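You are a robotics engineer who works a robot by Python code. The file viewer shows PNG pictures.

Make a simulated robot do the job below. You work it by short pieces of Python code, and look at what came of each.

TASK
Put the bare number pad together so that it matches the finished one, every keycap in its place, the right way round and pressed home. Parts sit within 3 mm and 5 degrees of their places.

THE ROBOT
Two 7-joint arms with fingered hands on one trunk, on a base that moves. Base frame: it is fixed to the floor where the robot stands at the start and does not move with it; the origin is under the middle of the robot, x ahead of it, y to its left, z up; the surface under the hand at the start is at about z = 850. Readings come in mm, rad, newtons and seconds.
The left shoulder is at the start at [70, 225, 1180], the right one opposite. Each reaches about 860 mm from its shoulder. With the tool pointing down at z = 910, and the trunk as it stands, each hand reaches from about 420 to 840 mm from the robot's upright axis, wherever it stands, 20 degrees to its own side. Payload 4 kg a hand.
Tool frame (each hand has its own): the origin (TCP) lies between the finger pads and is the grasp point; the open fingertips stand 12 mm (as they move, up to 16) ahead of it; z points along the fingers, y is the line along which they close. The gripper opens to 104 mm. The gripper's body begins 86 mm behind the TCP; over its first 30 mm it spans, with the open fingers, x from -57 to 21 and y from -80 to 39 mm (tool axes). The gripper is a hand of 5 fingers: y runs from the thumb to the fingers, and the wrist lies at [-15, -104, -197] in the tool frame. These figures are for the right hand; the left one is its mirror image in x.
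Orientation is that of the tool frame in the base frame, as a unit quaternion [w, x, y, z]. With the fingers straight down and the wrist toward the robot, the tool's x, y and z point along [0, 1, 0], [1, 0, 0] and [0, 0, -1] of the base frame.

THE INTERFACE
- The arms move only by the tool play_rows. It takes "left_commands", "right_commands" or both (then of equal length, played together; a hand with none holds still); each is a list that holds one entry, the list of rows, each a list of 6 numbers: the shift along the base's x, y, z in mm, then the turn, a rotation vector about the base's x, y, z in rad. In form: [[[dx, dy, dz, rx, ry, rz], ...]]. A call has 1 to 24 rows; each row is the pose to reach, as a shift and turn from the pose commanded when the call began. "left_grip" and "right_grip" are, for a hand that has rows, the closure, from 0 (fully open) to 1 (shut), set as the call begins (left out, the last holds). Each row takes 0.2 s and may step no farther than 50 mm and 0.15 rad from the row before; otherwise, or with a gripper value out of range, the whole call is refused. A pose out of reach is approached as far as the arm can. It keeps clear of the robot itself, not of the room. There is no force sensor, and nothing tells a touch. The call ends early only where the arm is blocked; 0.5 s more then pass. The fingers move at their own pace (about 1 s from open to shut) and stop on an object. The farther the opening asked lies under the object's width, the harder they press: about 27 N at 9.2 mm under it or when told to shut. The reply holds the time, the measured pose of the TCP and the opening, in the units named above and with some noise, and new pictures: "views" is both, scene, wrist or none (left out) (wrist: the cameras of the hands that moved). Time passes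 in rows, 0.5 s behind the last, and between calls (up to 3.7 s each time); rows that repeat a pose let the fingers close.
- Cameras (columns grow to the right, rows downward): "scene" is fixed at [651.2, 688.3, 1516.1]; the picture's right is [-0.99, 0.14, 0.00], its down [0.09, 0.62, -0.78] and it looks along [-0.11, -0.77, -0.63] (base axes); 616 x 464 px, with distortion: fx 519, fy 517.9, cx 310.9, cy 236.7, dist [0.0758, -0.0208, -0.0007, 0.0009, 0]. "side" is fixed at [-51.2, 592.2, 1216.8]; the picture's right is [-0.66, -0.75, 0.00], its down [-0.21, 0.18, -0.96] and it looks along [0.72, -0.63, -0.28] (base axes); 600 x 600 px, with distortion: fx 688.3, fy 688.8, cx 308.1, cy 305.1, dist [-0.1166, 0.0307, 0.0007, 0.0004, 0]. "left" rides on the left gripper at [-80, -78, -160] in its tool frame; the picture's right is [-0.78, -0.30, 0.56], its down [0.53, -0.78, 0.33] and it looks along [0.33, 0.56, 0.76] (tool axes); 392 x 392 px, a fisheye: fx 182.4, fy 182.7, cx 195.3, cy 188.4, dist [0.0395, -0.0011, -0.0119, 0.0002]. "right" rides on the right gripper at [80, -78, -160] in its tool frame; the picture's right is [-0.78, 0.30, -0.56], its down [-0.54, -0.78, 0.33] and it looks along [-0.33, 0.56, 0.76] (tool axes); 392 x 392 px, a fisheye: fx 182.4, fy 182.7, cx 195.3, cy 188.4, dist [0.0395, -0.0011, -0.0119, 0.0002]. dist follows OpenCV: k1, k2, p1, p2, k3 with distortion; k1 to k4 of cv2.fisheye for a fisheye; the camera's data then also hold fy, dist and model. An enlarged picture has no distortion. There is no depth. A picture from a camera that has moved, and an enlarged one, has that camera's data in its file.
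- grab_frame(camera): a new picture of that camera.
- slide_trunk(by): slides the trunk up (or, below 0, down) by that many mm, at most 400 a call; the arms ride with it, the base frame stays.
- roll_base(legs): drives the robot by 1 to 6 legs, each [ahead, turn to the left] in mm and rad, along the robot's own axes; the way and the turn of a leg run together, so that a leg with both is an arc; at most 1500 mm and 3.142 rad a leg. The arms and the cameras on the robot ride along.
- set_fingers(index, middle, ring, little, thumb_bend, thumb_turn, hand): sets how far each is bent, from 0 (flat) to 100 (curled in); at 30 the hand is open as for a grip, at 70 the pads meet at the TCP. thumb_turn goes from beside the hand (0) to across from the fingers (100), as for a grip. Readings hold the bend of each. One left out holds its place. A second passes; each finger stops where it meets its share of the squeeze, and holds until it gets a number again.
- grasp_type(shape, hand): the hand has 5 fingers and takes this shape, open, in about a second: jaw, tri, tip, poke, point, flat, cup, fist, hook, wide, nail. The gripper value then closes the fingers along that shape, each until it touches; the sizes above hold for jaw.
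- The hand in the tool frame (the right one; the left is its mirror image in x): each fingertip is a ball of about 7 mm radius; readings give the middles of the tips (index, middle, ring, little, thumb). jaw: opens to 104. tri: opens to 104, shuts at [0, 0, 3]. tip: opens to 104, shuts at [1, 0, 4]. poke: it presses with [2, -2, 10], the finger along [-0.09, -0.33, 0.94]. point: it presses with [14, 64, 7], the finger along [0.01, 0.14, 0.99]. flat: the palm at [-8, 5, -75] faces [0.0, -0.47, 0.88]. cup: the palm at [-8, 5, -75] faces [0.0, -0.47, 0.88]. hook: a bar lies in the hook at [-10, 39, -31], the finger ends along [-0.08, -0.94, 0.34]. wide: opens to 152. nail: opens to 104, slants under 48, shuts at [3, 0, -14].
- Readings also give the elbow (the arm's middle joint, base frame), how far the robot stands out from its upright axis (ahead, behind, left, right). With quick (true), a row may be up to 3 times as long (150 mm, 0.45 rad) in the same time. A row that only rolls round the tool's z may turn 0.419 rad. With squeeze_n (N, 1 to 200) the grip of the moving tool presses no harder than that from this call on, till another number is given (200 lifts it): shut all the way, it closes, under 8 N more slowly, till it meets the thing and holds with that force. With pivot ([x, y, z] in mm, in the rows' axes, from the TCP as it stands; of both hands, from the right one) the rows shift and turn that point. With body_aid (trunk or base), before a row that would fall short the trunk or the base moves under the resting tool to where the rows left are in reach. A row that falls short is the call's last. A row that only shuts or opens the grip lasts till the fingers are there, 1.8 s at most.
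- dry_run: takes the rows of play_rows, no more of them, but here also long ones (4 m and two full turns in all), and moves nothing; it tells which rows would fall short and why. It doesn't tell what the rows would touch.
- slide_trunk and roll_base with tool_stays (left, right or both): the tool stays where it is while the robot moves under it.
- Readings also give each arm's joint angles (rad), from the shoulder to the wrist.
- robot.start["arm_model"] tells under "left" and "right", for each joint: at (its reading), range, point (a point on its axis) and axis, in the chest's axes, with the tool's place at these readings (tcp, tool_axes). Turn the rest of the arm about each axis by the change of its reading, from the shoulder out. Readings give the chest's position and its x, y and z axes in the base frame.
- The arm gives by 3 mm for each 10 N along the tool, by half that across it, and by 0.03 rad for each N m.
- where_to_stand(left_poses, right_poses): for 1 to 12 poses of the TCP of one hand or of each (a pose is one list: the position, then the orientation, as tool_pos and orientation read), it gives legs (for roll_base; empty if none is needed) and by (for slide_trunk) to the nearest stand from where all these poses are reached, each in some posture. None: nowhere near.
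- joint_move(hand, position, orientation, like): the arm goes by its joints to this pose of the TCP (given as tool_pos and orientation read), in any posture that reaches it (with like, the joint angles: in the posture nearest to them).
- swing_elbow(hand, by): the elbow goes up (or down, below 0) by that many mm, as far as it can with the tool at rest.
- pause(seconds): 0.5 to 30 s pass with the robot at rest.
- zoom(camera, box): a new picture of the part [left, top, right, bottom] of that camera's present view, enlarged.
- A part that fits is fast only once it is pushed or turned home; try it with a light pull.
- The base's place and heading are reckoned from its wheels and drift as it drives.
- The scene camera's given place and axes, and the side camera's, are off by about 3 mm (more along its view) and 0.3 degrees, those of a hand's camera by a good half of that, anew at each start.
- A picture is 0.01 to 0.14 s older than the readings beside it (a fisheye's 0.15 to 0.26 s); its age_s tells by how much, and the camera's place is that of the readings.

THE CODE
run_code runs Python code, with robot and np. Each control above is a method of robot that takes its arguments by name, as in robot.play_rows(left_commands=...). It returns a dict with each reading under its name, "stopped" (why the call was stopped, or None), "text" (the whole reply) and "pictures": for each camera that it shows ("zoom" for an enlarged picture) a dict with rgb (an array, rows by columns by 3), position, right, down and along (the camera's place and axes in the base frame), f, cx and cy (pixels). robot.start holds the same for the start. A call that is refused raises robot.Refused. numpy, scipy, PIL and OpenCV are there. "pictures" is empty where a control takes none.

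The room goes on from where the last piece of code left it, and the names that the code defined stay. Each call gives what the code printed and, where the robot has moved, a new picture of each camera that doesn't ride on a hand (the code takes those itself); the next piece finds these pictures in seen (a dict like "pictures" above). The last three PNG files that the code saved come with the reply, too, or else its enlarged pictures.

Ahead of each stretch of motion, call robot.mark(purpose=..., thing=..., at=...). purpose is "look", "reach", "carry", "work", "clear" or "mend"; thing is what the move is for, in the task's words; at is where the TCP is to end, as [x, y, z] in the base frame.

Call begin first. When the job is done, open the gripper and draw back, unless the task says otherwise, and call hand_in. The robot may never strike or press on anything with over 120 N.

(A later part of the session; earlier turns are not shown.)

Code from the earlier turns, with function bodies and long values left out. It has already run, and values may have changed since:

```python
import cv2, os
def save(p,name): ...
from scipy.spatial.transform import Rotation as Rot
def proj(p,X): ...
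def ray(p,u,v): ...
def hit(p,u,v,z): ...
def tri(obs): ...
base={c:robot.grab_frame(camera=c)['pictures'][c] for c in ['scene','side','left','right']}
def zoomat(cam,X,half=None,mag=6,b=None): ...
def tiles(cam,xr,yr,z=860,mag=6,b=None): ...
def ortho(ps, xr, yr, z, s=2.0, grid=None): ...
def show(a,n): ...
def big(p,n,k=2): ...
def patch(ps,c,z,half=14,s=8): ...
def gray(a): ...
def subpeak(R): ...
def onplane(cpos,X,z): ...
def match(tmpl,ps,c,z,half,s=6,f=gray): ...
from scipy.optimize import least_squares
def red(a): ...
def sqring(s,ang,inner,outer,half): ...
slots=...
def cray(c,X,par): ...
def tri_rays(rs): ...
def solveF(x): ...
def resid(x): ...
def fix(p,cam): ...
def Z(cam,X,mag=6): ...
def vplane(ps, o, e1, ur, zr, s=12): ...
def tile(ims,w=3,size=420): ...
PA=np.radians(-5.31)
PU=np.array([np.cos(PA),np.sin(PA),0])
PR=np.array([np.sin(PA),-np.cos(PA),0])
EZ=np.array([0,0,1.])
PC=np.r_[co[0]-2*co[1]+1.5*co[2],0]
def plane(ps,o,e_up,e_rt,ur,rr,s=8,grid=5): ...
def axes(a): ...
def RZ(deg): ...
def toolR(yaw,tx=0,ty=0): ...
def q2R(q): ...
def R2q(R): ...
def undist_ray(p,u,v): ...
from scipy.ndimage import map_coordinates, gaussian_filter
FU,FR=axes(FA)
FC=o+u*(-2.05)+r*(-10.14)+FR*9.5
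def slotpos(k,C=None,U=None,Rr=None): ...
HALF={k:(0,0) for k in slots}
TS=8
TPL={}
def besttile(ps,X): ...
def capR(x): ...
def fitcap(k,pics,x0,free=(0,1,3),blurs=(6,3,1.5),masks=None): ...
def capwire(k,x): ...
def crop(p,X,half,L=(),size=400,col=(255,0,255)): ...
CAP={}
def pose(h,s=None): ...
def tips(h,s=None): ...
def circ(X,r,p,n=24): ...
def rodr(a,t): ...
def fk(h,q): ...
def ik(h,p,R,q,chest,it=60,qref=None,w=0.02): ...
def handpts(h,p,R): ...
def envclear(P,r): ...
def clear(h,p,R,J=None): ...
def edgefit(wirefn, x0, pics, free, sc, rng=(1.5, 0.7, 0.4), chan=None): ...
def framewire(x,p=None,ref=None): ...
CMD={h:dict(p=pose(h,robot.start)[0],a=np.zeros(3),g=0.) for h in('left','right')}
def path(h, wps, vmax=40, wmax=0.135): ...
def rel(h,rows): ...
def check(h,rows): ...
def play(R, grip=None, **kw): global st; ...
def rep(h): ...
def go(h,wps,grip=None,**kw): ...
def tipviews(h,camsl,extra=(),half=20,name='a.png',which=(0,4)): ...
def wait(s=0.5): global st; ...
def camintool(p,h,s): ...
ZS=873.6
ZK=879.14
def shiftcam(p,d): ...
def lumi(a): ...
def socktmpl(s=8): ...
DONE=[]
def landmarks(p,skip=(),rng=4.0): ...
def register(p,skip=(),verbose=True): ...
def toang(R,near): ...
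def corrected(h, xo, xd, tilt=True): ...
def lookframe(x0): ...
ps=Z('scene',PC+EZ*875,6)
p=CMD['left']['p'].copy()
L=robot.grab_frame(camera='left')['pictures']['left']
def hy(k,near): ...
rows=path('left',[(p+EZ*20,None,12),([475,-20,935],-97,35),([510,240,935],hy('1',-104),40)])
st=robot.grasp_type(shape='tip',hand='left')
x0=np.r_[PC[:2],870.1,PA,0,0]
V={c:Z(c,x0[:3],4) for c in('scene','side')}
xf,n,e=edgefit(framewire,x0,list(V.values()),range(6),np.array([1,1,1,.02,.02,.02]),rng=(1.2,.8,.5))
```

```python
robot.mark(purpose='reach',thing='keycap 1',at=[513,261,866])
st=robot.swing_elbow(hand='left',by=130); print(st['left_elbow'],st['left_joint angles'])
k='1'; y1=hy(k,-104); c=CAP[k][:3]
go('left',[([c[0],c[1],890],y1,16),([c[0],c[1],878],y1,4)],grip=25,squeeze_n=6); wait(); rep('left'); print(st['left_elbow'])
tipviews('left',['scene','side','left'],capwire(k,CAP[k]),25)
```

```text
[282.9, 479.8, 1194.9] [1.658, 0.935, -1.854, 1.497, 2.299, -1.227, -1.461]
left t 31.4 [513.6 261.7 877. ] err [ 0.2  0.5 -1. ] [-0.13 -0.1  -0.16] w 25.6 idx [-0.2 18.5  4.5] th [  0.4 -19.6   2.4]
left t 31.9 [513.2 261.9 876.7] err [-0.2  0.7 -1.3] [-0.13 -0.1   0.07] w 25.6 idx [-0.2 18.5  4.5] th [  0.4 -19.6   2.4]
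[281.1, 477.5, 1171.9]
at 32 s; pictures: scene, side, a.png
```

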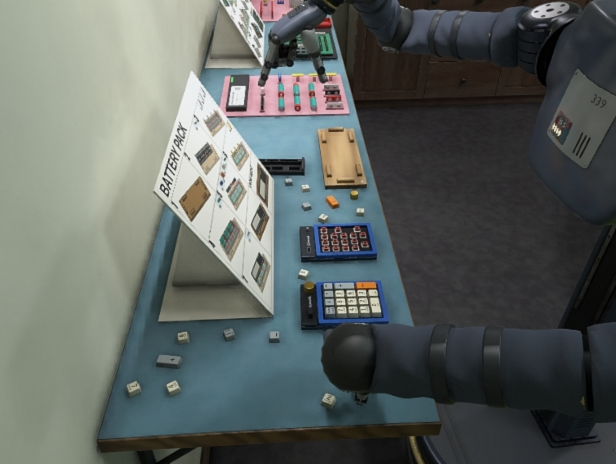

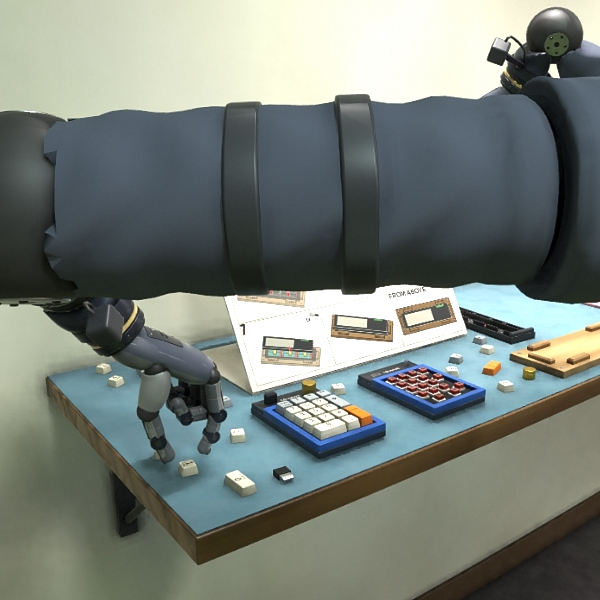

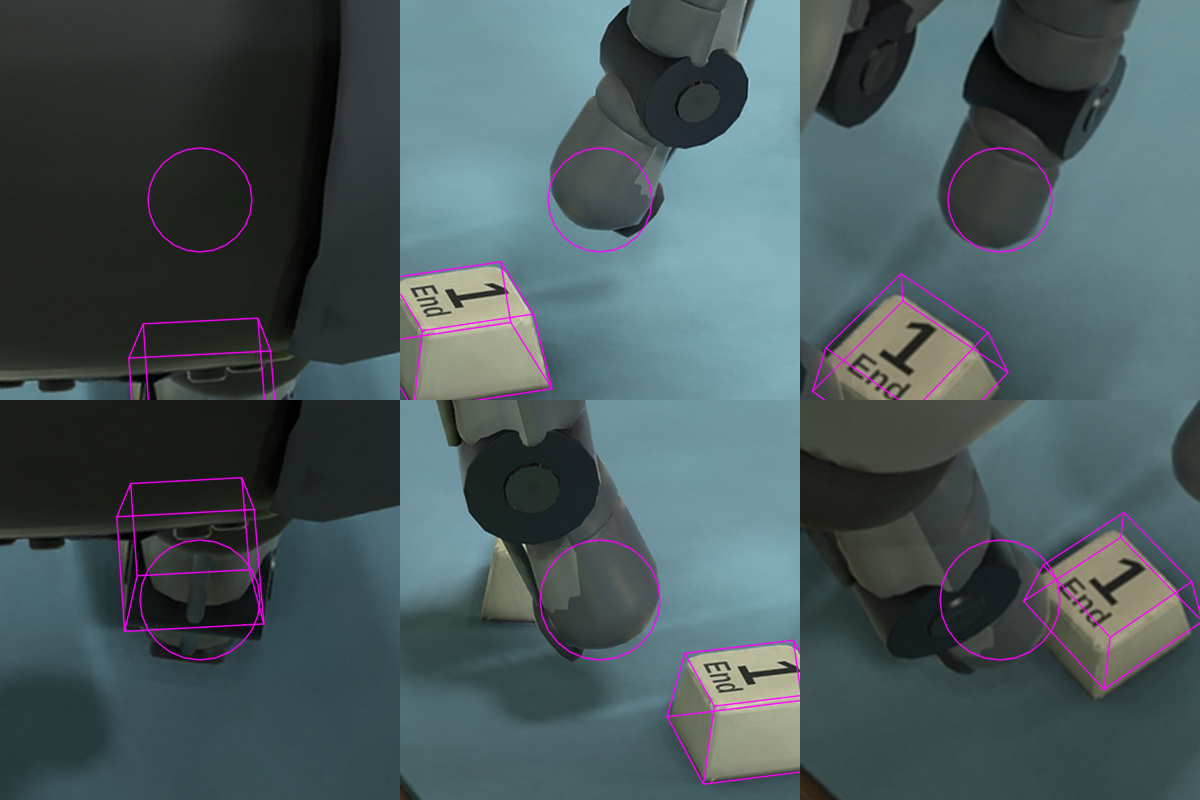

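```python
GONE=set()
def lmlist():
    L=[]
    for k in slots:
        if k in DONE: L.append(('d'+k,slotpos(k)+EZ*ZK,PU,PR,TPL[k][0],gray,.85))
        elif k not in BUSY: L.append(('s'+k,slotpos(k)+EZ*ZS,PU,PR,sqring(8,0,3.55,4.8,4.625),red,.78))
        if k not in GONE and k not in DONE: L.append(('l'+k,CAP[k][:3],*axes(CAP[k][3]),TPL[k][0],gray,.88))
        L.append(('f'+k,slotpos(k,FC,FU,FR),FU,FR,TPL[k][0],gray,.88))
    return L
BUSY=set()
def landmarks(ps,skip=(),rng=4.5,near=None,rad=1e9):
    out=[]
    for name,X,U,Rr,t,f,thr in lmlist():
        if name in skip or (near is not None and np.linalg.norm((X-near)[:2])>rad): continue
        p=besttile(ps,X); H,W=p['rgb'].shape[:2]; uv=proj(p,X)
        if not(20<uv[0]<W-20 and 20<uv[1]<H-20) or (X-p['position'])@p['along']<0: continue
        hu,hr=t.shape[0]/TS/2+rng,t.shape[1]/TS/2+rng
        im=f(plane(p,X,U,Rr,(-hu,hu+1e-6),(-hr,hr+1e-6),TS,0))
        R=cv2.matchTemplate(cv2.GaussianBlur(im,(0,0),1.5),cv2.GaussianBlur(t,(0,0),2),cv2.TM_CCOEFF_NORMED); r,c,m=subpeak(R)
        if m>thr and 1<r<R.shape[0]-2 and 1<c<R.shape[1]-2: out.append((name,X,X+U*(rng-r/TS)+Rr*(c/TS-rng),m))
    return out
def register(ps,skip=(),verbose=True):
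    lm=landmarks(ps,skip); p=ps if isinstance(ps,dict) else ps[0]
    if len(lm)<1: print('NO landmarks'); return np.zeros(6)
    X=np.array([l[1] for l in lm]); D=np.array([l[2] for l in lm])-p['position']; D/=np.linalg.norm(D,axis=1)[:,None]
    sg=np.array([2,2,1.5,.003,.003,.003])
    s=least_squares(lambda d:np.r_[(np.cross(X-p['position']-(d*sg)[:3],Rot.from_rotvec((d*sg)[3:]).apply(D))/.08).ravel(),d],np.zeros(6),loss='soft_l1')
    if verbose: print('reg n',len(lm),(s.x*sg)[:3].round(2),np.degrees((s.x*sg)[3:]).round(2),'rms %.2f'%(np.sqrt(np.mean(s.fun[:-6]**2))*.08))
    return s.x*sg
def handviews(h,X,mags=(2.5,6)):
    b=robot.grab_frame(camera=h)['pictures'][h]
    ps=[fix(zoomat(h,X,mag=m,b=b),h) for m in mags]; d=register(ps); return [shiftcam(p,d) for p in ps]
AT={}
for h in('left','right'):
    AT[h]=camintool(base[h],h,robot.start)[1]
MT={'left':np.array([-80,-78,-160.]),'right':np.array([80,-78,-160.])}
def truetool(h,p):
    A=np.array([p['right'],p['down'],p['along']]); R=Rot.align_vectors(A,AT[h])[0]; return p['position']-R.apply(MT[h]),R
RB={0:6.25,4:7.35}
def ballwire(i):
    def w(x,p,ref=None):
        X=x[:3]; al=X-p['position']; al/=np.linalg.norm(al); s=SH_[i]-al*(SH_[i]@al); s/=np.linalg.norm(s); n=np.cross(al,s)
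        if n@IN_[i]<0: n=-n
        P=[X+x[3]*(s*np.cos(t)+n*np.sin(t)) for t in np.radians(np.linspace(-15,95,12))]; return list(zip(P[:-1],P[1:]))
    return w
def fitballs(h,pics,T,R):
    global SH_,IN_
    SH_={0:R.apply([0,-.5,.87]),4:R.apply([0,.5,.87])}; IN_={0:R.apply([0,-.87,-.5]),4:R.apply([0,.87,-.5])}; out={}
    for i in(0,4):
        X=R.apply(st[h+'_fingertips'][i])+T
        x,n,e=edgefit(ballwire(i),np.r_[X,RB[i]],pics,[0,1,2,3],np.array([1,1,1,.1]),rng=(2,1,.5)); out[i]=x
        print(i,'tool-frame diff',R.inv().apply(x[:3]-X).round(2),'r',x[3].round(2),n,e)
    return out
HV=handviews('left',CAP['1'][:3]+[0,0,10]); T,R=truetool('left',HV[0]); print(T,CMD['left']['p'],np.degrees((R*CMD['left']['R'].inv()).as_rotvec()))
ps=Z('side',CAP['1'][:3]+[0,0,10],7)
bb=fitballs('left',[HV[1],ps],T,R)
show(tile([crop(p,CAP['1'][:3]+[0,0,8],35,circ(bb[0][:3],bb[0][3],p)+circ(bb[4][:3],bb[4][3],p)+capwire('1',CAP['1']),640) for p in(HV[1],ps)],2,640),'a.png')
```

```text
reg n 2 [ 0.14 -2.07  0.02] [-0.02 -0.03 -0.05] rms 0.01
[515.31981365 261.19642263 877.5107882 ] [513.44401204 261.24224211 878.        ] [-0.2343182  -0.09252387  0.03806989]
0 tool-frame diff [-1.48  0.72 -1.83] r 6.82 44 0.01
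4 tool-frame diff [-1.78 -0.84 -1.04] r 8.2 44 0.05
at 32 s; pictures: a.png
```

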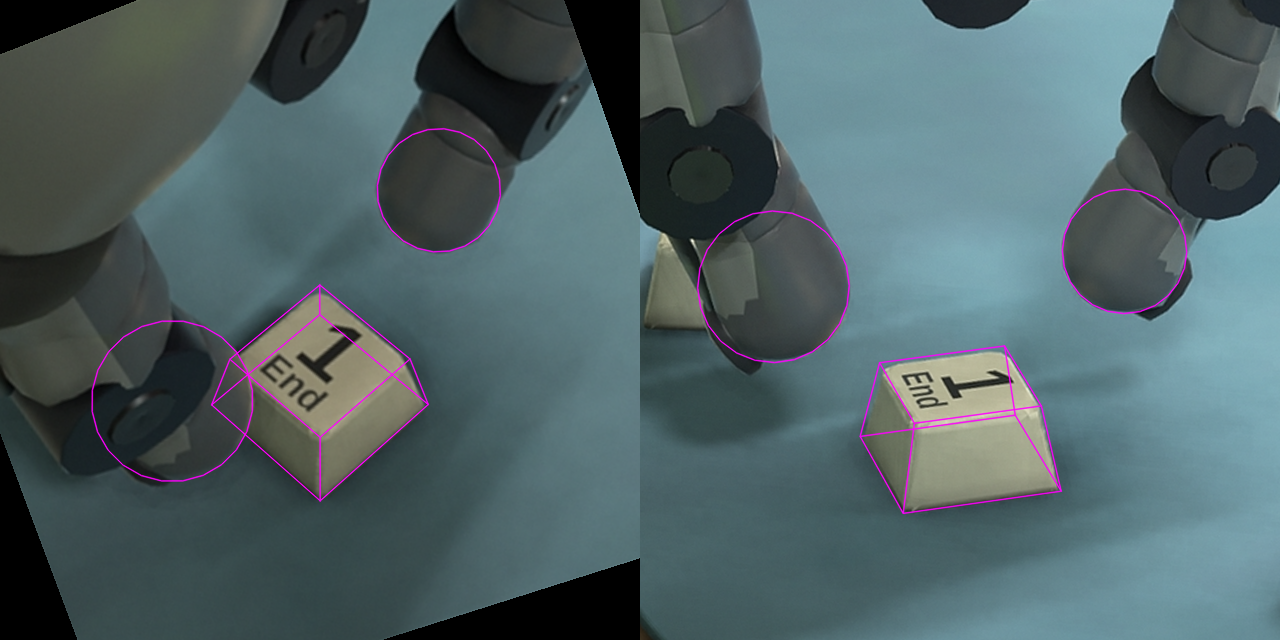

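```python
MT['left']=np.array([-78.4,-78,-158.8])
T,R=truetool('left',HV[0]); off=T-CMD['left']['p']; print(off)
pg=np.array([c[0],c[1],866.6])-off
go('left',[(pg+EZ*2,None,5),(pg,None,2)])
go('left',[(pg,None)],grip=0,squeeze_n=5)
GONE.add('1')
robot.mark(purpose='carry',thing='keycap 1',at=(slotpos('1')+EZ*887).round().tolist())
go('left',[(pg+EZ*16,None,8)]); wait(); rep('left')
x0=CAP['1']+[0,0,16,0,0,0]
HV=handviews('left',x0[:3]); ps=Z('side',x0[:3],7); T,R=truetool('left',HV[0]); print('T',T,'cmd',CMD['left']['p'])
x,m=fitcap('1',[HV[1],ps],x0,free=range(6)); print(x[:3],np.degrees(x[3:]),m,'in tool',R.inv().apply(x[:3]-T))
show(tile([crop(p,x[:3],25,capwire('1',x),640) for p in(HV[1],ps)],2,640),'a.png')
```

```text
[0.32328364 0.35366218 0.70665707]
left t 32.9 [513.7 262.1 864.4] err [ 0.6  1.2 -1.5] [-0.13 -0.1  -0.05] w 25.6 idx [-0.2 18.5  4.5] th [  0.4 -19.6   2.4]
left t 34.4 [513.3 261.5 866.6] err [0.2 0.6 0.7] [-0.01 -0.11  0.07] w 9.4 idx [-0.7 12.4  4.7] th [ -0.4 -11.6   2.8]
left t 35.3 [514.  260.9 881.8] err [ 0.9  0.  -0.1] [-0.13 -0.1  -0.05] w 0.1 idx [-0.7  8.2  3.8] th [ 0.3 -8.3  3. ]
left t 35.8 [514.  261.  881.5] err [ 0.9  0.1 -0.4] [-0.13 -0.1  -0.05] w 0.0 idx [-2.3  5.8  3.8] th [-0.7 -4.5  3.1]
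reg n 3 [-1.17 -2.04  1.27] [-0.01  0.08  0.03] rms 0.03
T [514.24659211 260.89389182 882.39681462] cmd [513.1207284  260.88857992 881.89334293]
[510.43048008 265.09769381 879.53113647] [-107.67603726   17.00815458   19.30225992] [0.14 0.1 ] in tool [-4.73810553 -3.14210725  2.85031426]
at 36 s; pictures: scene, side, a.png
```

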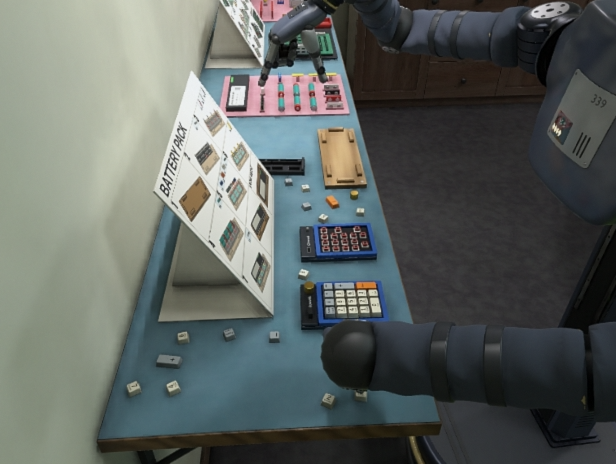

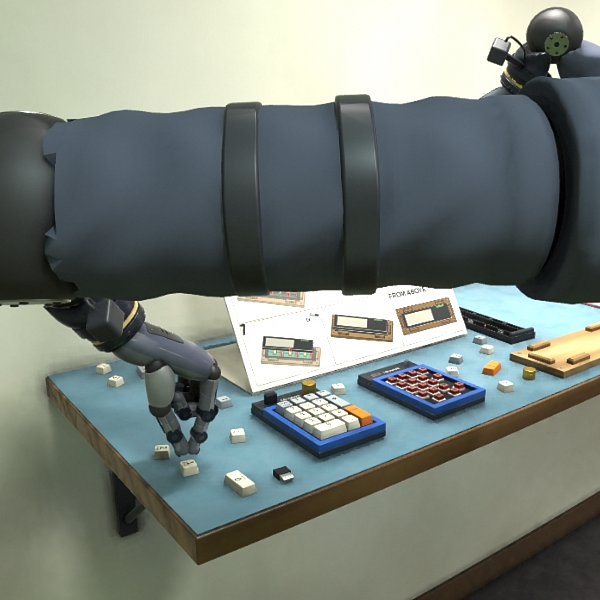

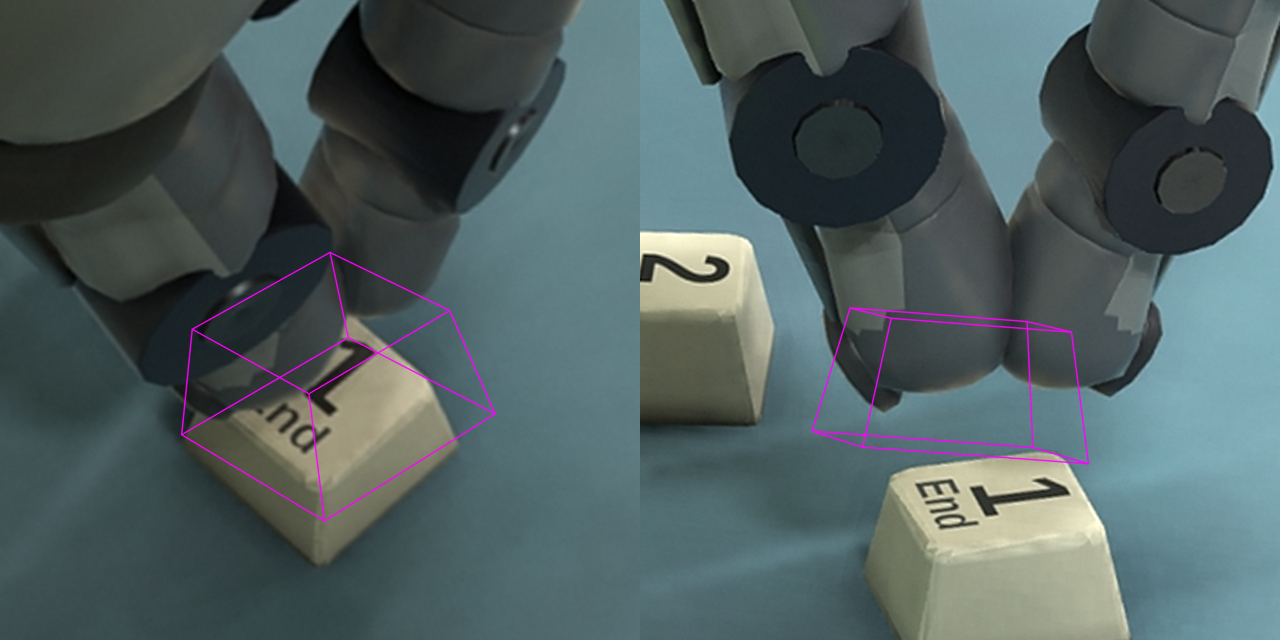

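```python
x,m=fitcap('1',[ps],CAP['1']); print(x[:3]-CAP['1'][:3],np.degrees(x[3]-CAP['1'][3]),m); CAP['1']=x; c=x[:3]; y1=hy('1',-104)
robot.mark(purpose='mend',thing='keycap 1',at=[513,261,864])
pg=np.array([c[0],c[1],864.2])-np.array([.7,.2,.6])
go('left',[(pg+EZ*16,y1,8),(pg+EZ*13,y1,3),(pg+EZ*3,y1,5),(pg,None,1.5)],grip=24)
go('left',[(pg,None)],grip=11,squeeze_n=5); wait(); rep('left')
HV=handviews('left',c); ps=Z('side',c,7); T,R=truetool('left',HV[0]); print('T',T,'cmd',CMD['left']['p'])
x,m=fitcap('1',[HV[1],ps],CAP['1'],free=range(6)); print(x[:3],np.degrees(x[3:]),m,'in tool',R.inv().apply(x[:3]-T))
show(tile([crop(p,x[:3],25,capwire('1',x),640) for p in(HV[1],ps)],2,640),'a.png')
```

```text
[-0.42230307 -0.98357714  0.        ] -0.7882490569828423 [0.98]
left t 37.3 [513.3 259.4 862.7] err [ 1.  -0.7 -0.9] [-0.1   0.13  0.04] w 23.4 idx [ 0.  19.4  4.3] th [ -0.5 -20.5   3.1]
left t 38.4 [513.3 259.3 862.9] err [ 1.  -0.8 -0.7] [-0.11  0.02  0.04] w 13.2 idx [-0.8 11.7  4.3] th [ -0.1 -13.8   1.9]
left t 38.9 [513.2 259.4 862.8] err [ 0.9 -0.7 -0.8] [-0.11  0.02  0.04] w 13.3 idx [-1.  11.1  4.3] th [ -0.1 -13.8   1.9]
reg n 2 [ 0.21 -1.23  0.3 ] [-0.01  0.01  0.05] rms 0.00
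T [512.84965546 259.12029958 864.30206563] cmd [512.32170897 260.05866497 863.6       ]
[512.2728082  260.01799547 861.21238381] [-106.2986396     0.54530026   -0.48352947] [0.81 0.81] in tool [-0.79660133 -0.7262499   3.08589239]
at 39 s; pictures: scene, side, a.png
```

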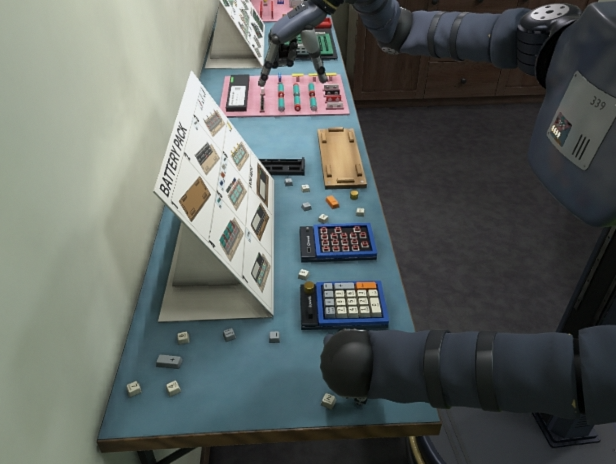

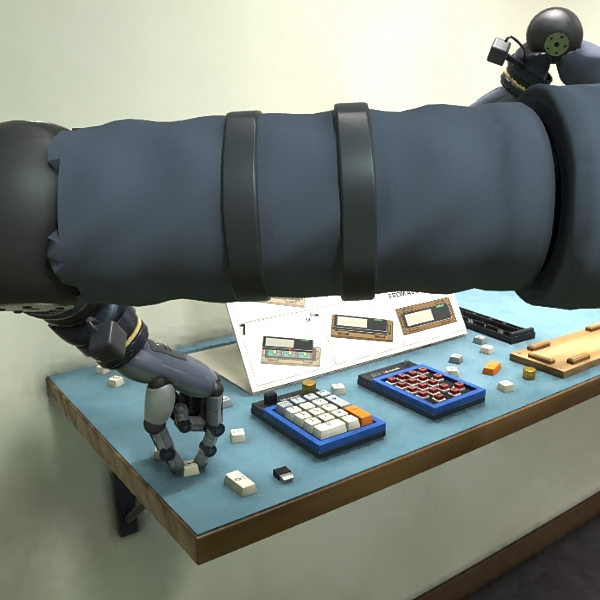

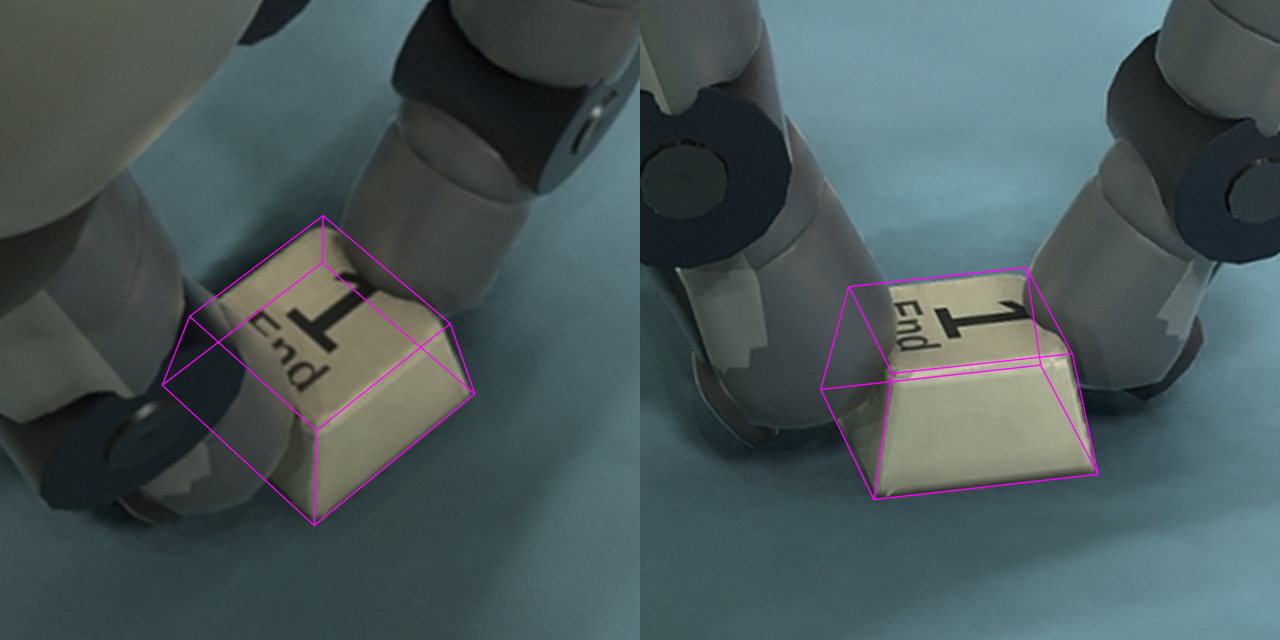

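```python
robot.mark(purpose='carry',thing='keycap 1',at=(slotpos('1')+EZ*887).round().tolist())
go('left',[(pg+EZ*4,None,4),(pg+EZ*20,None,8)]); wait(); rep('left')
x0=x+[0,0,20,0,0,0]
HV=handviews('left',x0[:3]); ps=Z('side',x0[:3],7); T,R=truetool('left',HV[0]); print('T',T,'cmd',CMD['left']['p'])
x,m=fitcap('1',[HV[1],ps],x0,free=range(6)); print(x[:3],np.degrees(x[3:]),m,'in tool',R.inv().apply(x[:3]-T))
show(tile([crop(p,x[:3],25,capwire('1',x),640) for p in(HV[1],ps)],2,640),'a.png')
```

```text
left t 39.9 [513.1 259.1 883.5] err [ 0.8 -1.  -0.1] [-0.11  0.02  0.04] w 13.3 idx [-1.  11.1  4.3] th [ -0.1 -13.8   1.9]
left t 40.4 [513.  259.3 883. ] err [ 0.7 -0.8 -0.6] [-0.11  0.02  0.04] w 13.3 idx [-1.  11.1  4.3] th [ -0.1 -13.8   1.9]
reg n 2 [ 0.08 -2.01  0.2 ] [-0.02  0.01  0.02] rms 0.00
T [513.51375327 259.14345691 884.0575131 ] cmd [512.32170897 260.05866497 883.6       ]
[513.00172081 259.89062578 880.72636203] [-106.31197099    0.61620338   -0.37774588] [0.81 0.8 ] in tool [-0.69018535 -0.59742345  3.32922444]
at 40 s; pictures: scene, side, a.png
```

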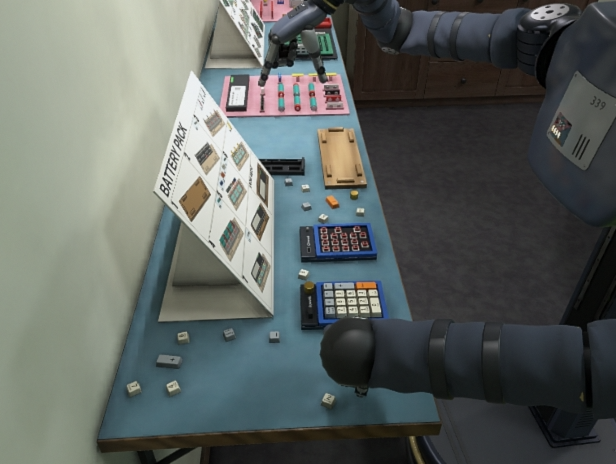

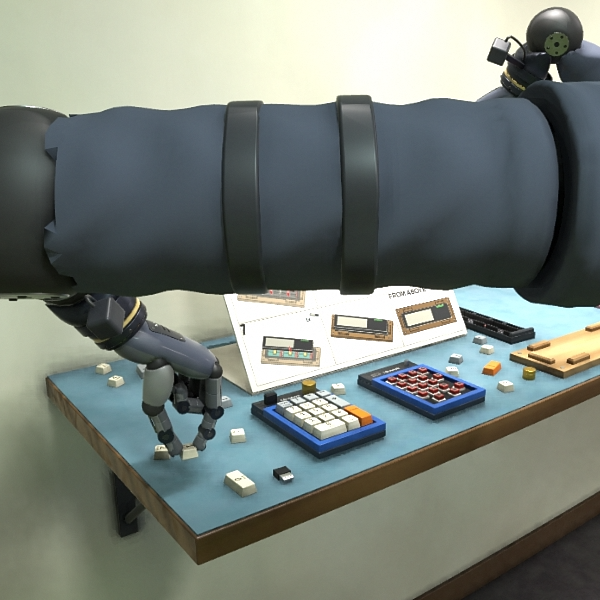

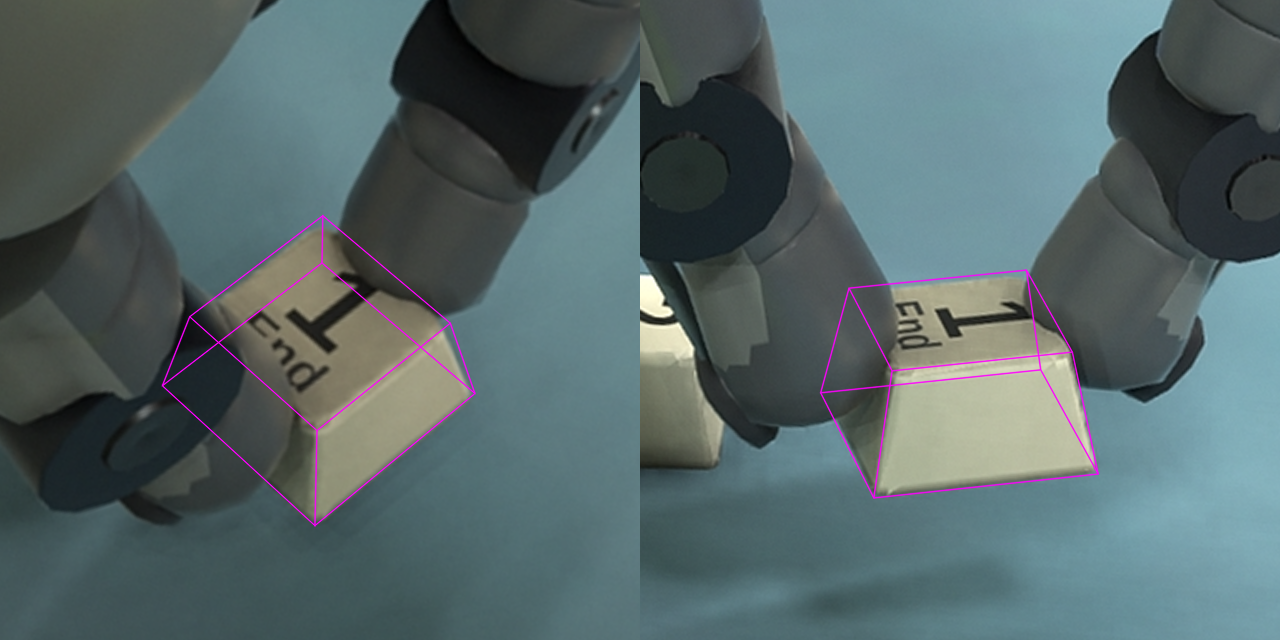

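```python
def fingercaps(h,T,R):
    ft=np.array(st[h+'_fingertips']); C=[]
    for i,sg,r in((0,1,7.2),(4,-1,8.7)):
        a=ft[i]; b=a+[0,sg*7,-13]; c=b+[0,sg*8,-22]
        for t in np.linspace(0,1,4): C.append((R.apply(a+(b-a)*t)+T,r+1.8*t))
        for t in np.linspace(.3,1,4): C.append((R.apply(b+(c-b)*t)+T,r+2))
    return C
def hidden(P,p,C):
    d=p['position']-P; d=d/np.linalg.norm(d,axis=-1,keepdims=True); m=np.zeros(P.shape[:-1],bool)
    for c,r in C:
        v=c-P; t=np.maximum((v*d).sum(-1),0); m|=np.linalg.norm(v-t[...,None]*d,axis=-1)<r
    return m
def fitcap2(k,pics,x0,C=(),free=range(6),blurs=(8,4,2,1.5),prior=None):
    g,P=TPL[k]; x=np.array(x0,float); x00=x.copy(); free=list(free); G=[gray(p['rgb']) for p in pics]
    sc=np.array([1,1,1,.1,.1,.1]); pw=np.array([.002,.002,.004,.003,.012,.012]) if prior is None else np.array(prior)
    for b in blurs:
        W0=capR(x).apply(P.reshape(-1,3)).reshape(P.shape)+x[:3]; M=[(~hidden(W0,p,C)).astype(float) for p in pics]
        def nrm(a,m):
            a=(gaussian_filter(a*m,b,mode='nearest')/np.maximum(gaussian_filter(m,b,mode='nearest'),1e-3))[::2,::2]; m=m[::2,::2]>0
            if m.sum()<200: return np.zeros(1)
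            a=a[m]; a=a-a.mean(); return a/(np.linalg.norm(a)+1e-6)
        t=[nrm(g,m) for m in M]
        def resv(xx):
            W=capR(xx).apply(P.reshape(-1,3)).reshape(P.shape)+xx[:3]; out=[]
            for p,im,m,tt in zip(pics,G,M,t):
                uv=proj(p,W); out.append(nrm(map_coordinates(im,[uv[...,1],uv[...,0]],order=1,mode='nearest'),m)-tt)
            return out
        def res(d):
            xx=x.copy(); xx[free]+=d*sc[free]; return np.concatenate(resv(xx)+[(xx-x00)/sc*pw*3])
        s=least_squares(res,np.zeros(len(free)),jac=lambda d:np.stack([(res(d+e*.05)-res(d-e*.05))/.1 for e in np.eye(len(free))],1),max_nfev=12)
        x[free]+=s.x*sc[free]
    return x,[round(float(1-(r**2).sum()/2),2) if len(r)>1 else 0 for r in resv(x)],[round(float(m.mean()),2) for m in M]
def toX(p,R):
    yaw=np.arctan2(*R.apply([1,0,0])[[1,0]]); rv=(R*Rot.from_euler('z',-yaw)).as_rotvec(); return np.r_[p,yaw+rv[2],rv[:2]]
HELD={}
def sethold(h,x,T,R): HELD[h]=(R.inv().apply(x[:3]-T),R.inv()*capR(x))
def lookheld(h,k,name='a.png',fixed=('side','scene'),extra=()):
    p0=CMD[h]['p']+CMD[h]['R'].apply(HELD[h][0])
    HV=handviews(h,p0-[0,0,6],(2.5,4,6)); T,R=truetool(h,HV[0]); x0=toX(T+R.apply(HELD[h][0]),R*HELD[h][1]); C=fingercaps(h,T,R)
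    V={h:HV[-1]}; V.update({c:Z(c,x0[:3],7) for c in fixed}); good=[h]
    for c in fixed:
        x,m,f=fitcap2(k,[V[c]],x0,C,free=(0,1),blurs=(5,2))
        if m[0]>.75 and f[0]>.25 and np.linalg.norm(x[:3]-x0[:3])<5: good.append(c)
    x,m,f=fitcap2(k,[V[c] for c in good],x0,C,prior=None if len(good)>1 else [.002,.002,.3,.003,.03,.03])
    sethold(h,x,T,R); S0=slotpos(k); b=x[:3]+capR(x).apply([0,0,-10]); dy=(np.degrees(x[3]-PA)+180)%360-180
    print(k,good,m,f,'| foot du %.2f dr %.2f z %.2f'%((b-S0)@PU,(b-S0)@PR,b[2]),'yaw %.1f tilt'%dy,np.degrees(x[4:]).round(1),'| T-cmd',(T-CMD[h]['p']).round(2),'in tool',HELD[h][0].round(2))
    show(tile([crop(V[c],x[:3]-[0,0,5],24+sum(HALF[k]),capwire(k,x)+list(extra),430) for c in V],3,430),name); x[3]=PA+np.radians(dy); return x
x,m,f=fitcap2('1',[HV[1],ps],x,fingercaps('left',T,R)); print(x[:3],np.degrees(x[3:]),m,f); sethold('left',x,T,R)
def slotx(k,z): return np.r_[slotpos(k)[:2],z,PA,0,0]
def cmdfor(h,xd,near):
    R=capR(xd)*HELD[h][1].inv(); return xd[:3]-R.apply(HELD[h][0]),toang(R,near)
p,a=cmdfor('left',slotx('1',887),-5); print(p,a)
rows=path('left',[([505,235,905],-98,25),(p+[0,25,22],a+[-4,0,0],40),(p+[0,0,8],a,15),(p,a,4)])
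if check('left',rows):
    play({'left':rows}); wait(); print(st['left_elbow']); x=lookheld('left','1')
```

```text
[512.99401467 259.90482889 880.73820098] [-105.39587765    0.8860793    -0.73319985] [0.95, 0.95] [0.75, 0.79]
[455.135288   -47.12530382 890.32376673] [-4.93388817 -1.19280431 -0.44480656]
rows 18 sign 122 wall 291 every row is in reach
left t 44.5 [456.6 -47.8 889.3] err [ 1.5 -0.7 -1. ] [-0.08 -0.2  -0.17] w 11.3 idx [-1.2 11.7  3.9] th [ -1.  -13.7   2.7]
[394.2, 276.8, 1162.9]
reg n 16 [1.68 0.53 1.28] [0.2  0.19 0.01] rms 0.02
1 ['left', 'side'] [0.95, 0.94] [0.73, 0.6] | foot du 1.41 dr 0.33 z 876.89 yaw -0.2 tilt [-0.7  0.8] | T-cmd [ 1.4  -0.59  0.71] in tool [-0.44 -0.53  4.14]
at 45 s; pictures: scene, side, a.png
```

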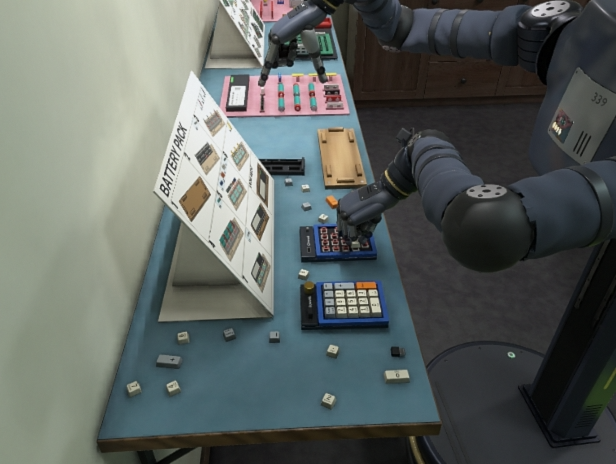

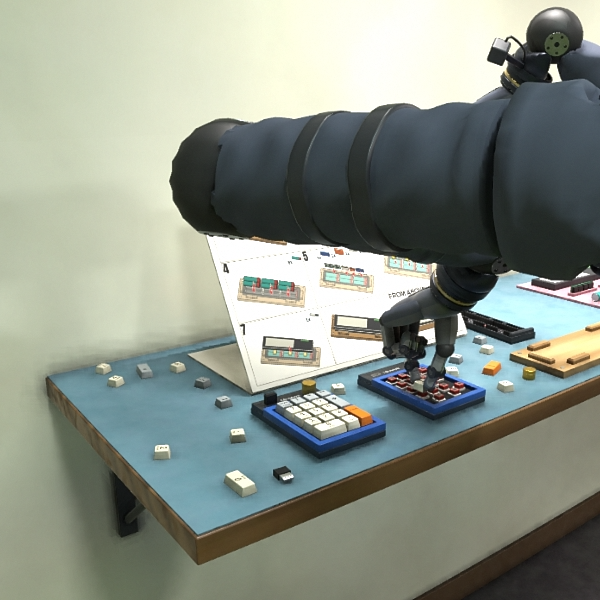

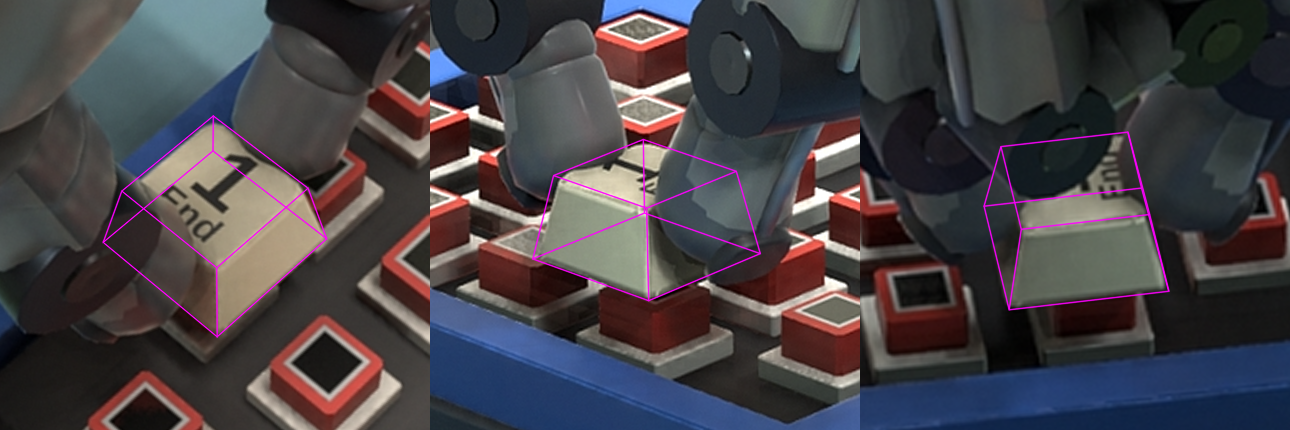

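```python
def footcorr(h,k,x,zfoot,gain=1.0,tilt=False):
    b=x[:3]+capR(x).apply([0,0,-10]); d=slotpos(k)-b; d[:2]*=gain; d[2]=zfoot-b[2]
    dR=(capR(slotx(k,0))*capR(x).inv()) if tilt else Rot.from_euler('z',PA-x[3])
    return b+d+dR.apply(CMD[h]['p']-b),toang(dR*CMD[h]['R'],CMD[h]['a'][0])
p,a=footcorr('left','1',x,876.6); go('left',[(p,a)]); x=lookheld('left','1')
```

```text
left t 45.7 [454.4 -47.1 889.7] err [ 0.6 -0.4 -0.3] [-0.15  0.05  0.17] w 10.2 idx [-1.  10.8  2.9] th [ -0.2 -14.8   3.4]
reg n 16 [1.51 0.5  1.37] [ 0.08  0.13 -0.06] rms 0.02
1 ['left', 'side'] [0.87, 0.61] [0.83, 0.64] | foot du -0.01 dr 0.71 z 876.10 yaw -0.9 tilt [-1.9  3.9] | T-cmd [ 1.37 -0.79  0.91] in tool [-0.68 -0.02  4.88]
at 46 s; pictures: scene, side, a.png
```

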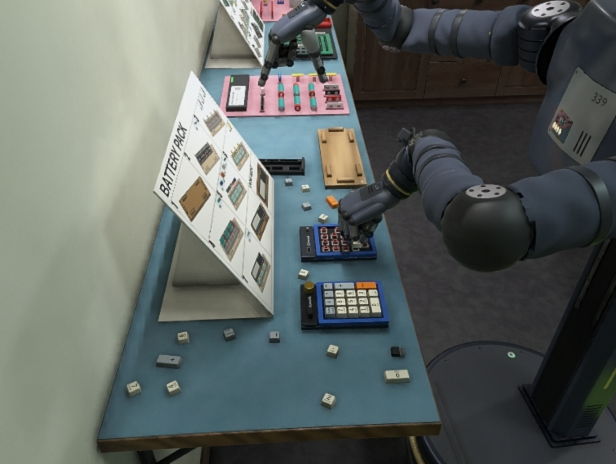

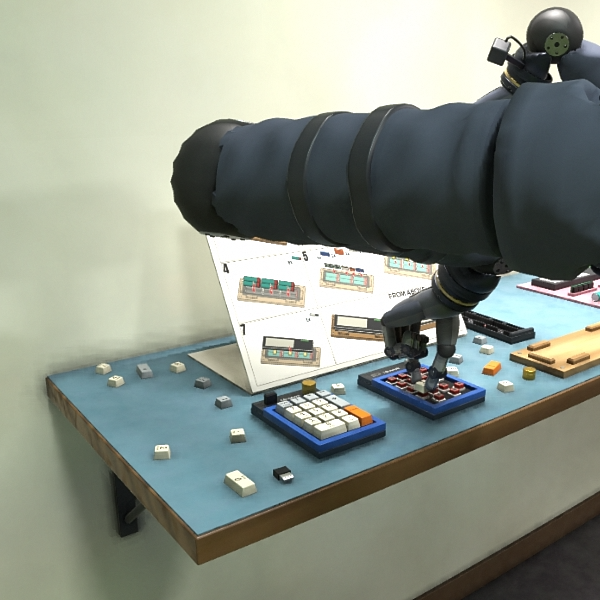

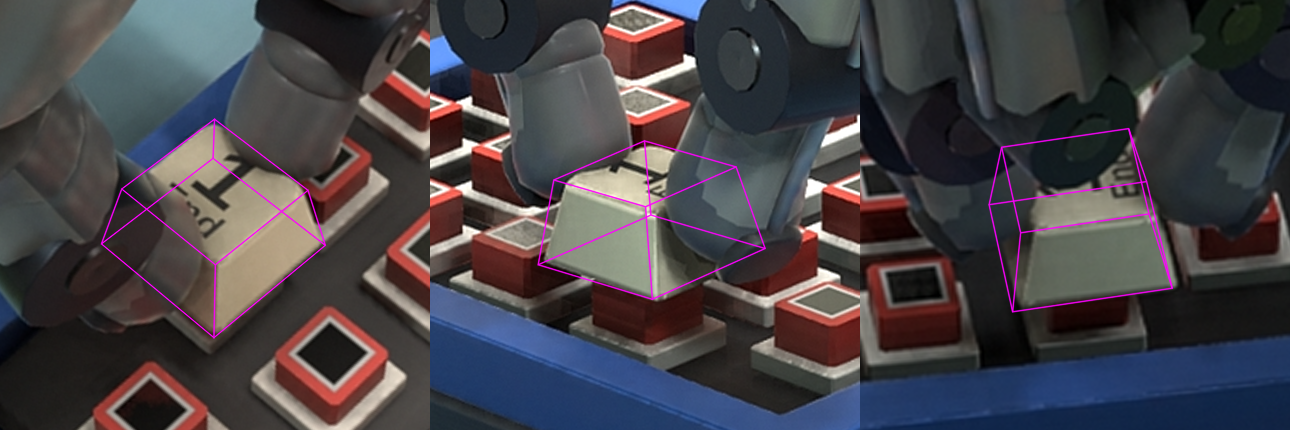

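```python
def capedges(k,C):
    hu,hr=HALF[k]
    def w(x,p,ref=None):
        ref=x if ref is None else ref
        def geo(x):
            R=capR(x)
            def rect(w,z): return np.array([[w+hu,w+hr,z],[w+hu,-w-hr,z],[-w-hu,-w-hr,z],[-w-hu,w+hr,z]])
            return R.apply(rect(7.3,-.3))+x[:3],R.apply(rect(8.95,-9.8))+x[:3],R.apply(rect(7.05,-.5))+x[:3],R.apply(rect(8.7,-9.6))+x[:3]
        a,b,a2,b2=geo(x); ar,br,a2r,b2r=geo(ref); cen=ar.mean(0); vis=[]
        for i in range(4):
            n=np.cross(br[(i+1)%4]-br[i],ar[i]-br[i]); n*=np.sign(n@(ar[i]-cen)); vis.append(n@(p['position']-ar[i])>0)
        L=[]
        def add(P,Q,Pr,Qr,n=4):
            for j in range(n):
                t0,t1=j/n,(j+1)/n
                if j in(0,n-1) and n>3: 
                    if j==0: t0=.12
                    else: t1=.88
                if not hidden(np.array([Pr+(Qr-Pr)*t for t in(t0,t1)]),p,C).any(): L.append((P+(Q-P)*t0,P+(Q-P)*t1))
        for i in range(4):
            j=(i+1)%4
            if vis[i]: add(b[i],b[j],br[i],br[j])
            else: add(a[i],a[j],ar[i],ar[j])
            if vis[i]!=vis[j]: add(a2[j],b2[j],a2r[j],b2r[j],2)
        return L
    return w
T=CMD['left']['p']+[1.2,-.7,.8]; R=CMD['left']['R']; C=fingercaps('left',T,R)
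V={c:Z(c,x[:3],7) for c in('side','scene')}
x0=x.copy(); x0[:3]+=-1.0*PU; x0[4:]=0
xe,n,e=edgefit(capedges('1',C),x0,list(V.values()),range(6),np.array([1,1,1,.1,.1,.1]),rng=(1,.6,.4))
def say(k,x):
    S0=slotpos(k); b=x[:3]+capR(x).apply([0,0,-10]); dy=(np.degrees(x[3]-PA)+180)%360-180
    print(k,'foot du %.2f dr %.2f z %.2f'%((b-S0)@PU,(b-S0)@PR,b[2]),'top z %.2f'%x[2],'yaw %.1f tilt'%dy,np.degrees(x[4:]).round(1))
say('1',xe); print(n,e)
show(tile([crop(V[c],xe[:3]-[0,0,5],20,capedges('1',C)(xe,V[c]),640) for c in V],2,640),'a.png')
```

```text
1 foot du -0.44 dr 1.04 z 875.93 top z 885.93 yaw 1.0 tilt [-2.   0.5]
32 0.05
at 46 s; pictures: a.png
```

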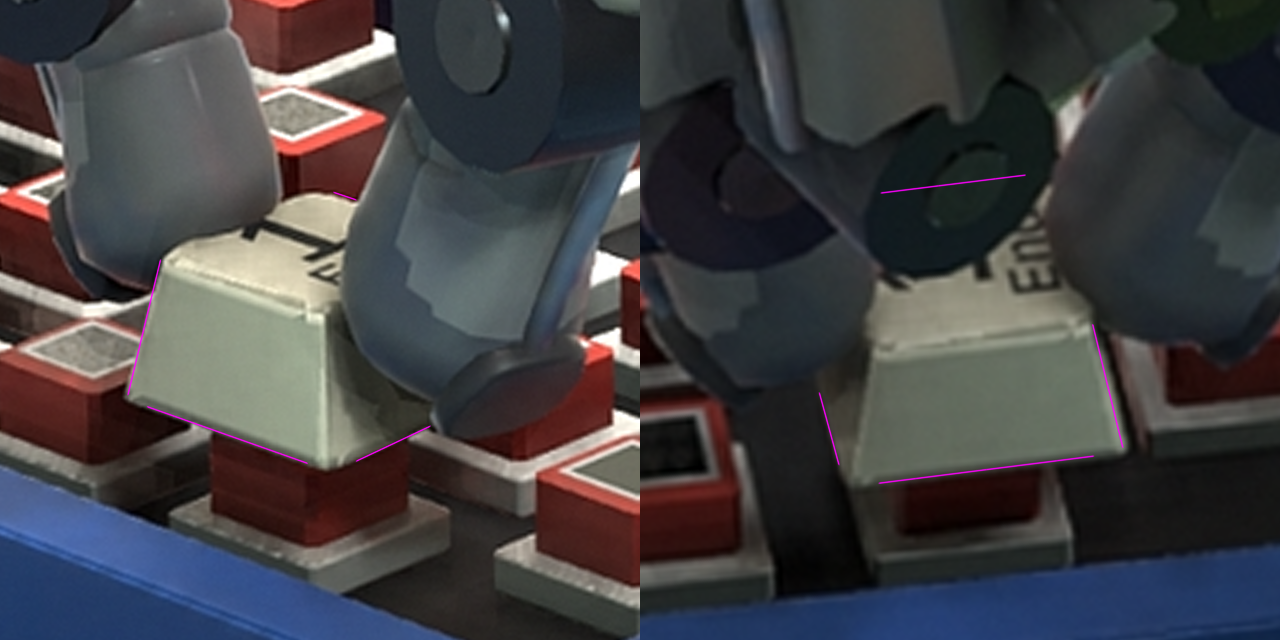

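```python
p=CMD['left']['p']+0.35*PU-0.85*PR
go('left',[(p,None)])
V={c:Z(c,xe[:3],7) for c in('side','scene')}
xe,n,e=edgefit(capedges('1',C),xe+np.r_[0.35*PU-0.85*PR,0,0,0],list(V.values()),range(6),np.array([1,1,1,.1,.1,.1]),rng=(1,.6,.4)); say('1',xe)
ims=[crop(V[c],xe[:3]-[0,0,5],20,capedges('1',C)(xe,V[c]),430) for c in V]
go('left',[(p,None)],grip=22)
V={c:Z(c,xe[:3],7) for c in('side','scene')}
ims+=[crop(V[c],xe[:3]-[0,0,8],20,capwire('1',slotx('1',ZK)),430) for c in V]
show(tile(ims,2,600),'a.png')
```

```text
left t 46.4 [454.1 -45.9 889.5] err [-0.1 -0.  -0.5] [-0.15  0.05  0.17] w 8.7 idx [-1.6 11.8  5.3] th [ -0.2 -14.8   3.4]
1 foot du 0.15 dr -0.44 z 875.14 top z 885.14 yaw 1.8 tilt [-0.7  0.3]
left t 47.7 [454.1 -45.9 889.5] err [-0.1 -0.  -0.5] [-0.15  0.05  0.17] w 18.8 idx [-1.  18.4  5.2] th [ -0.4 -18.9   3. ]
at 48 s; pictures: scene, side, a.png
```

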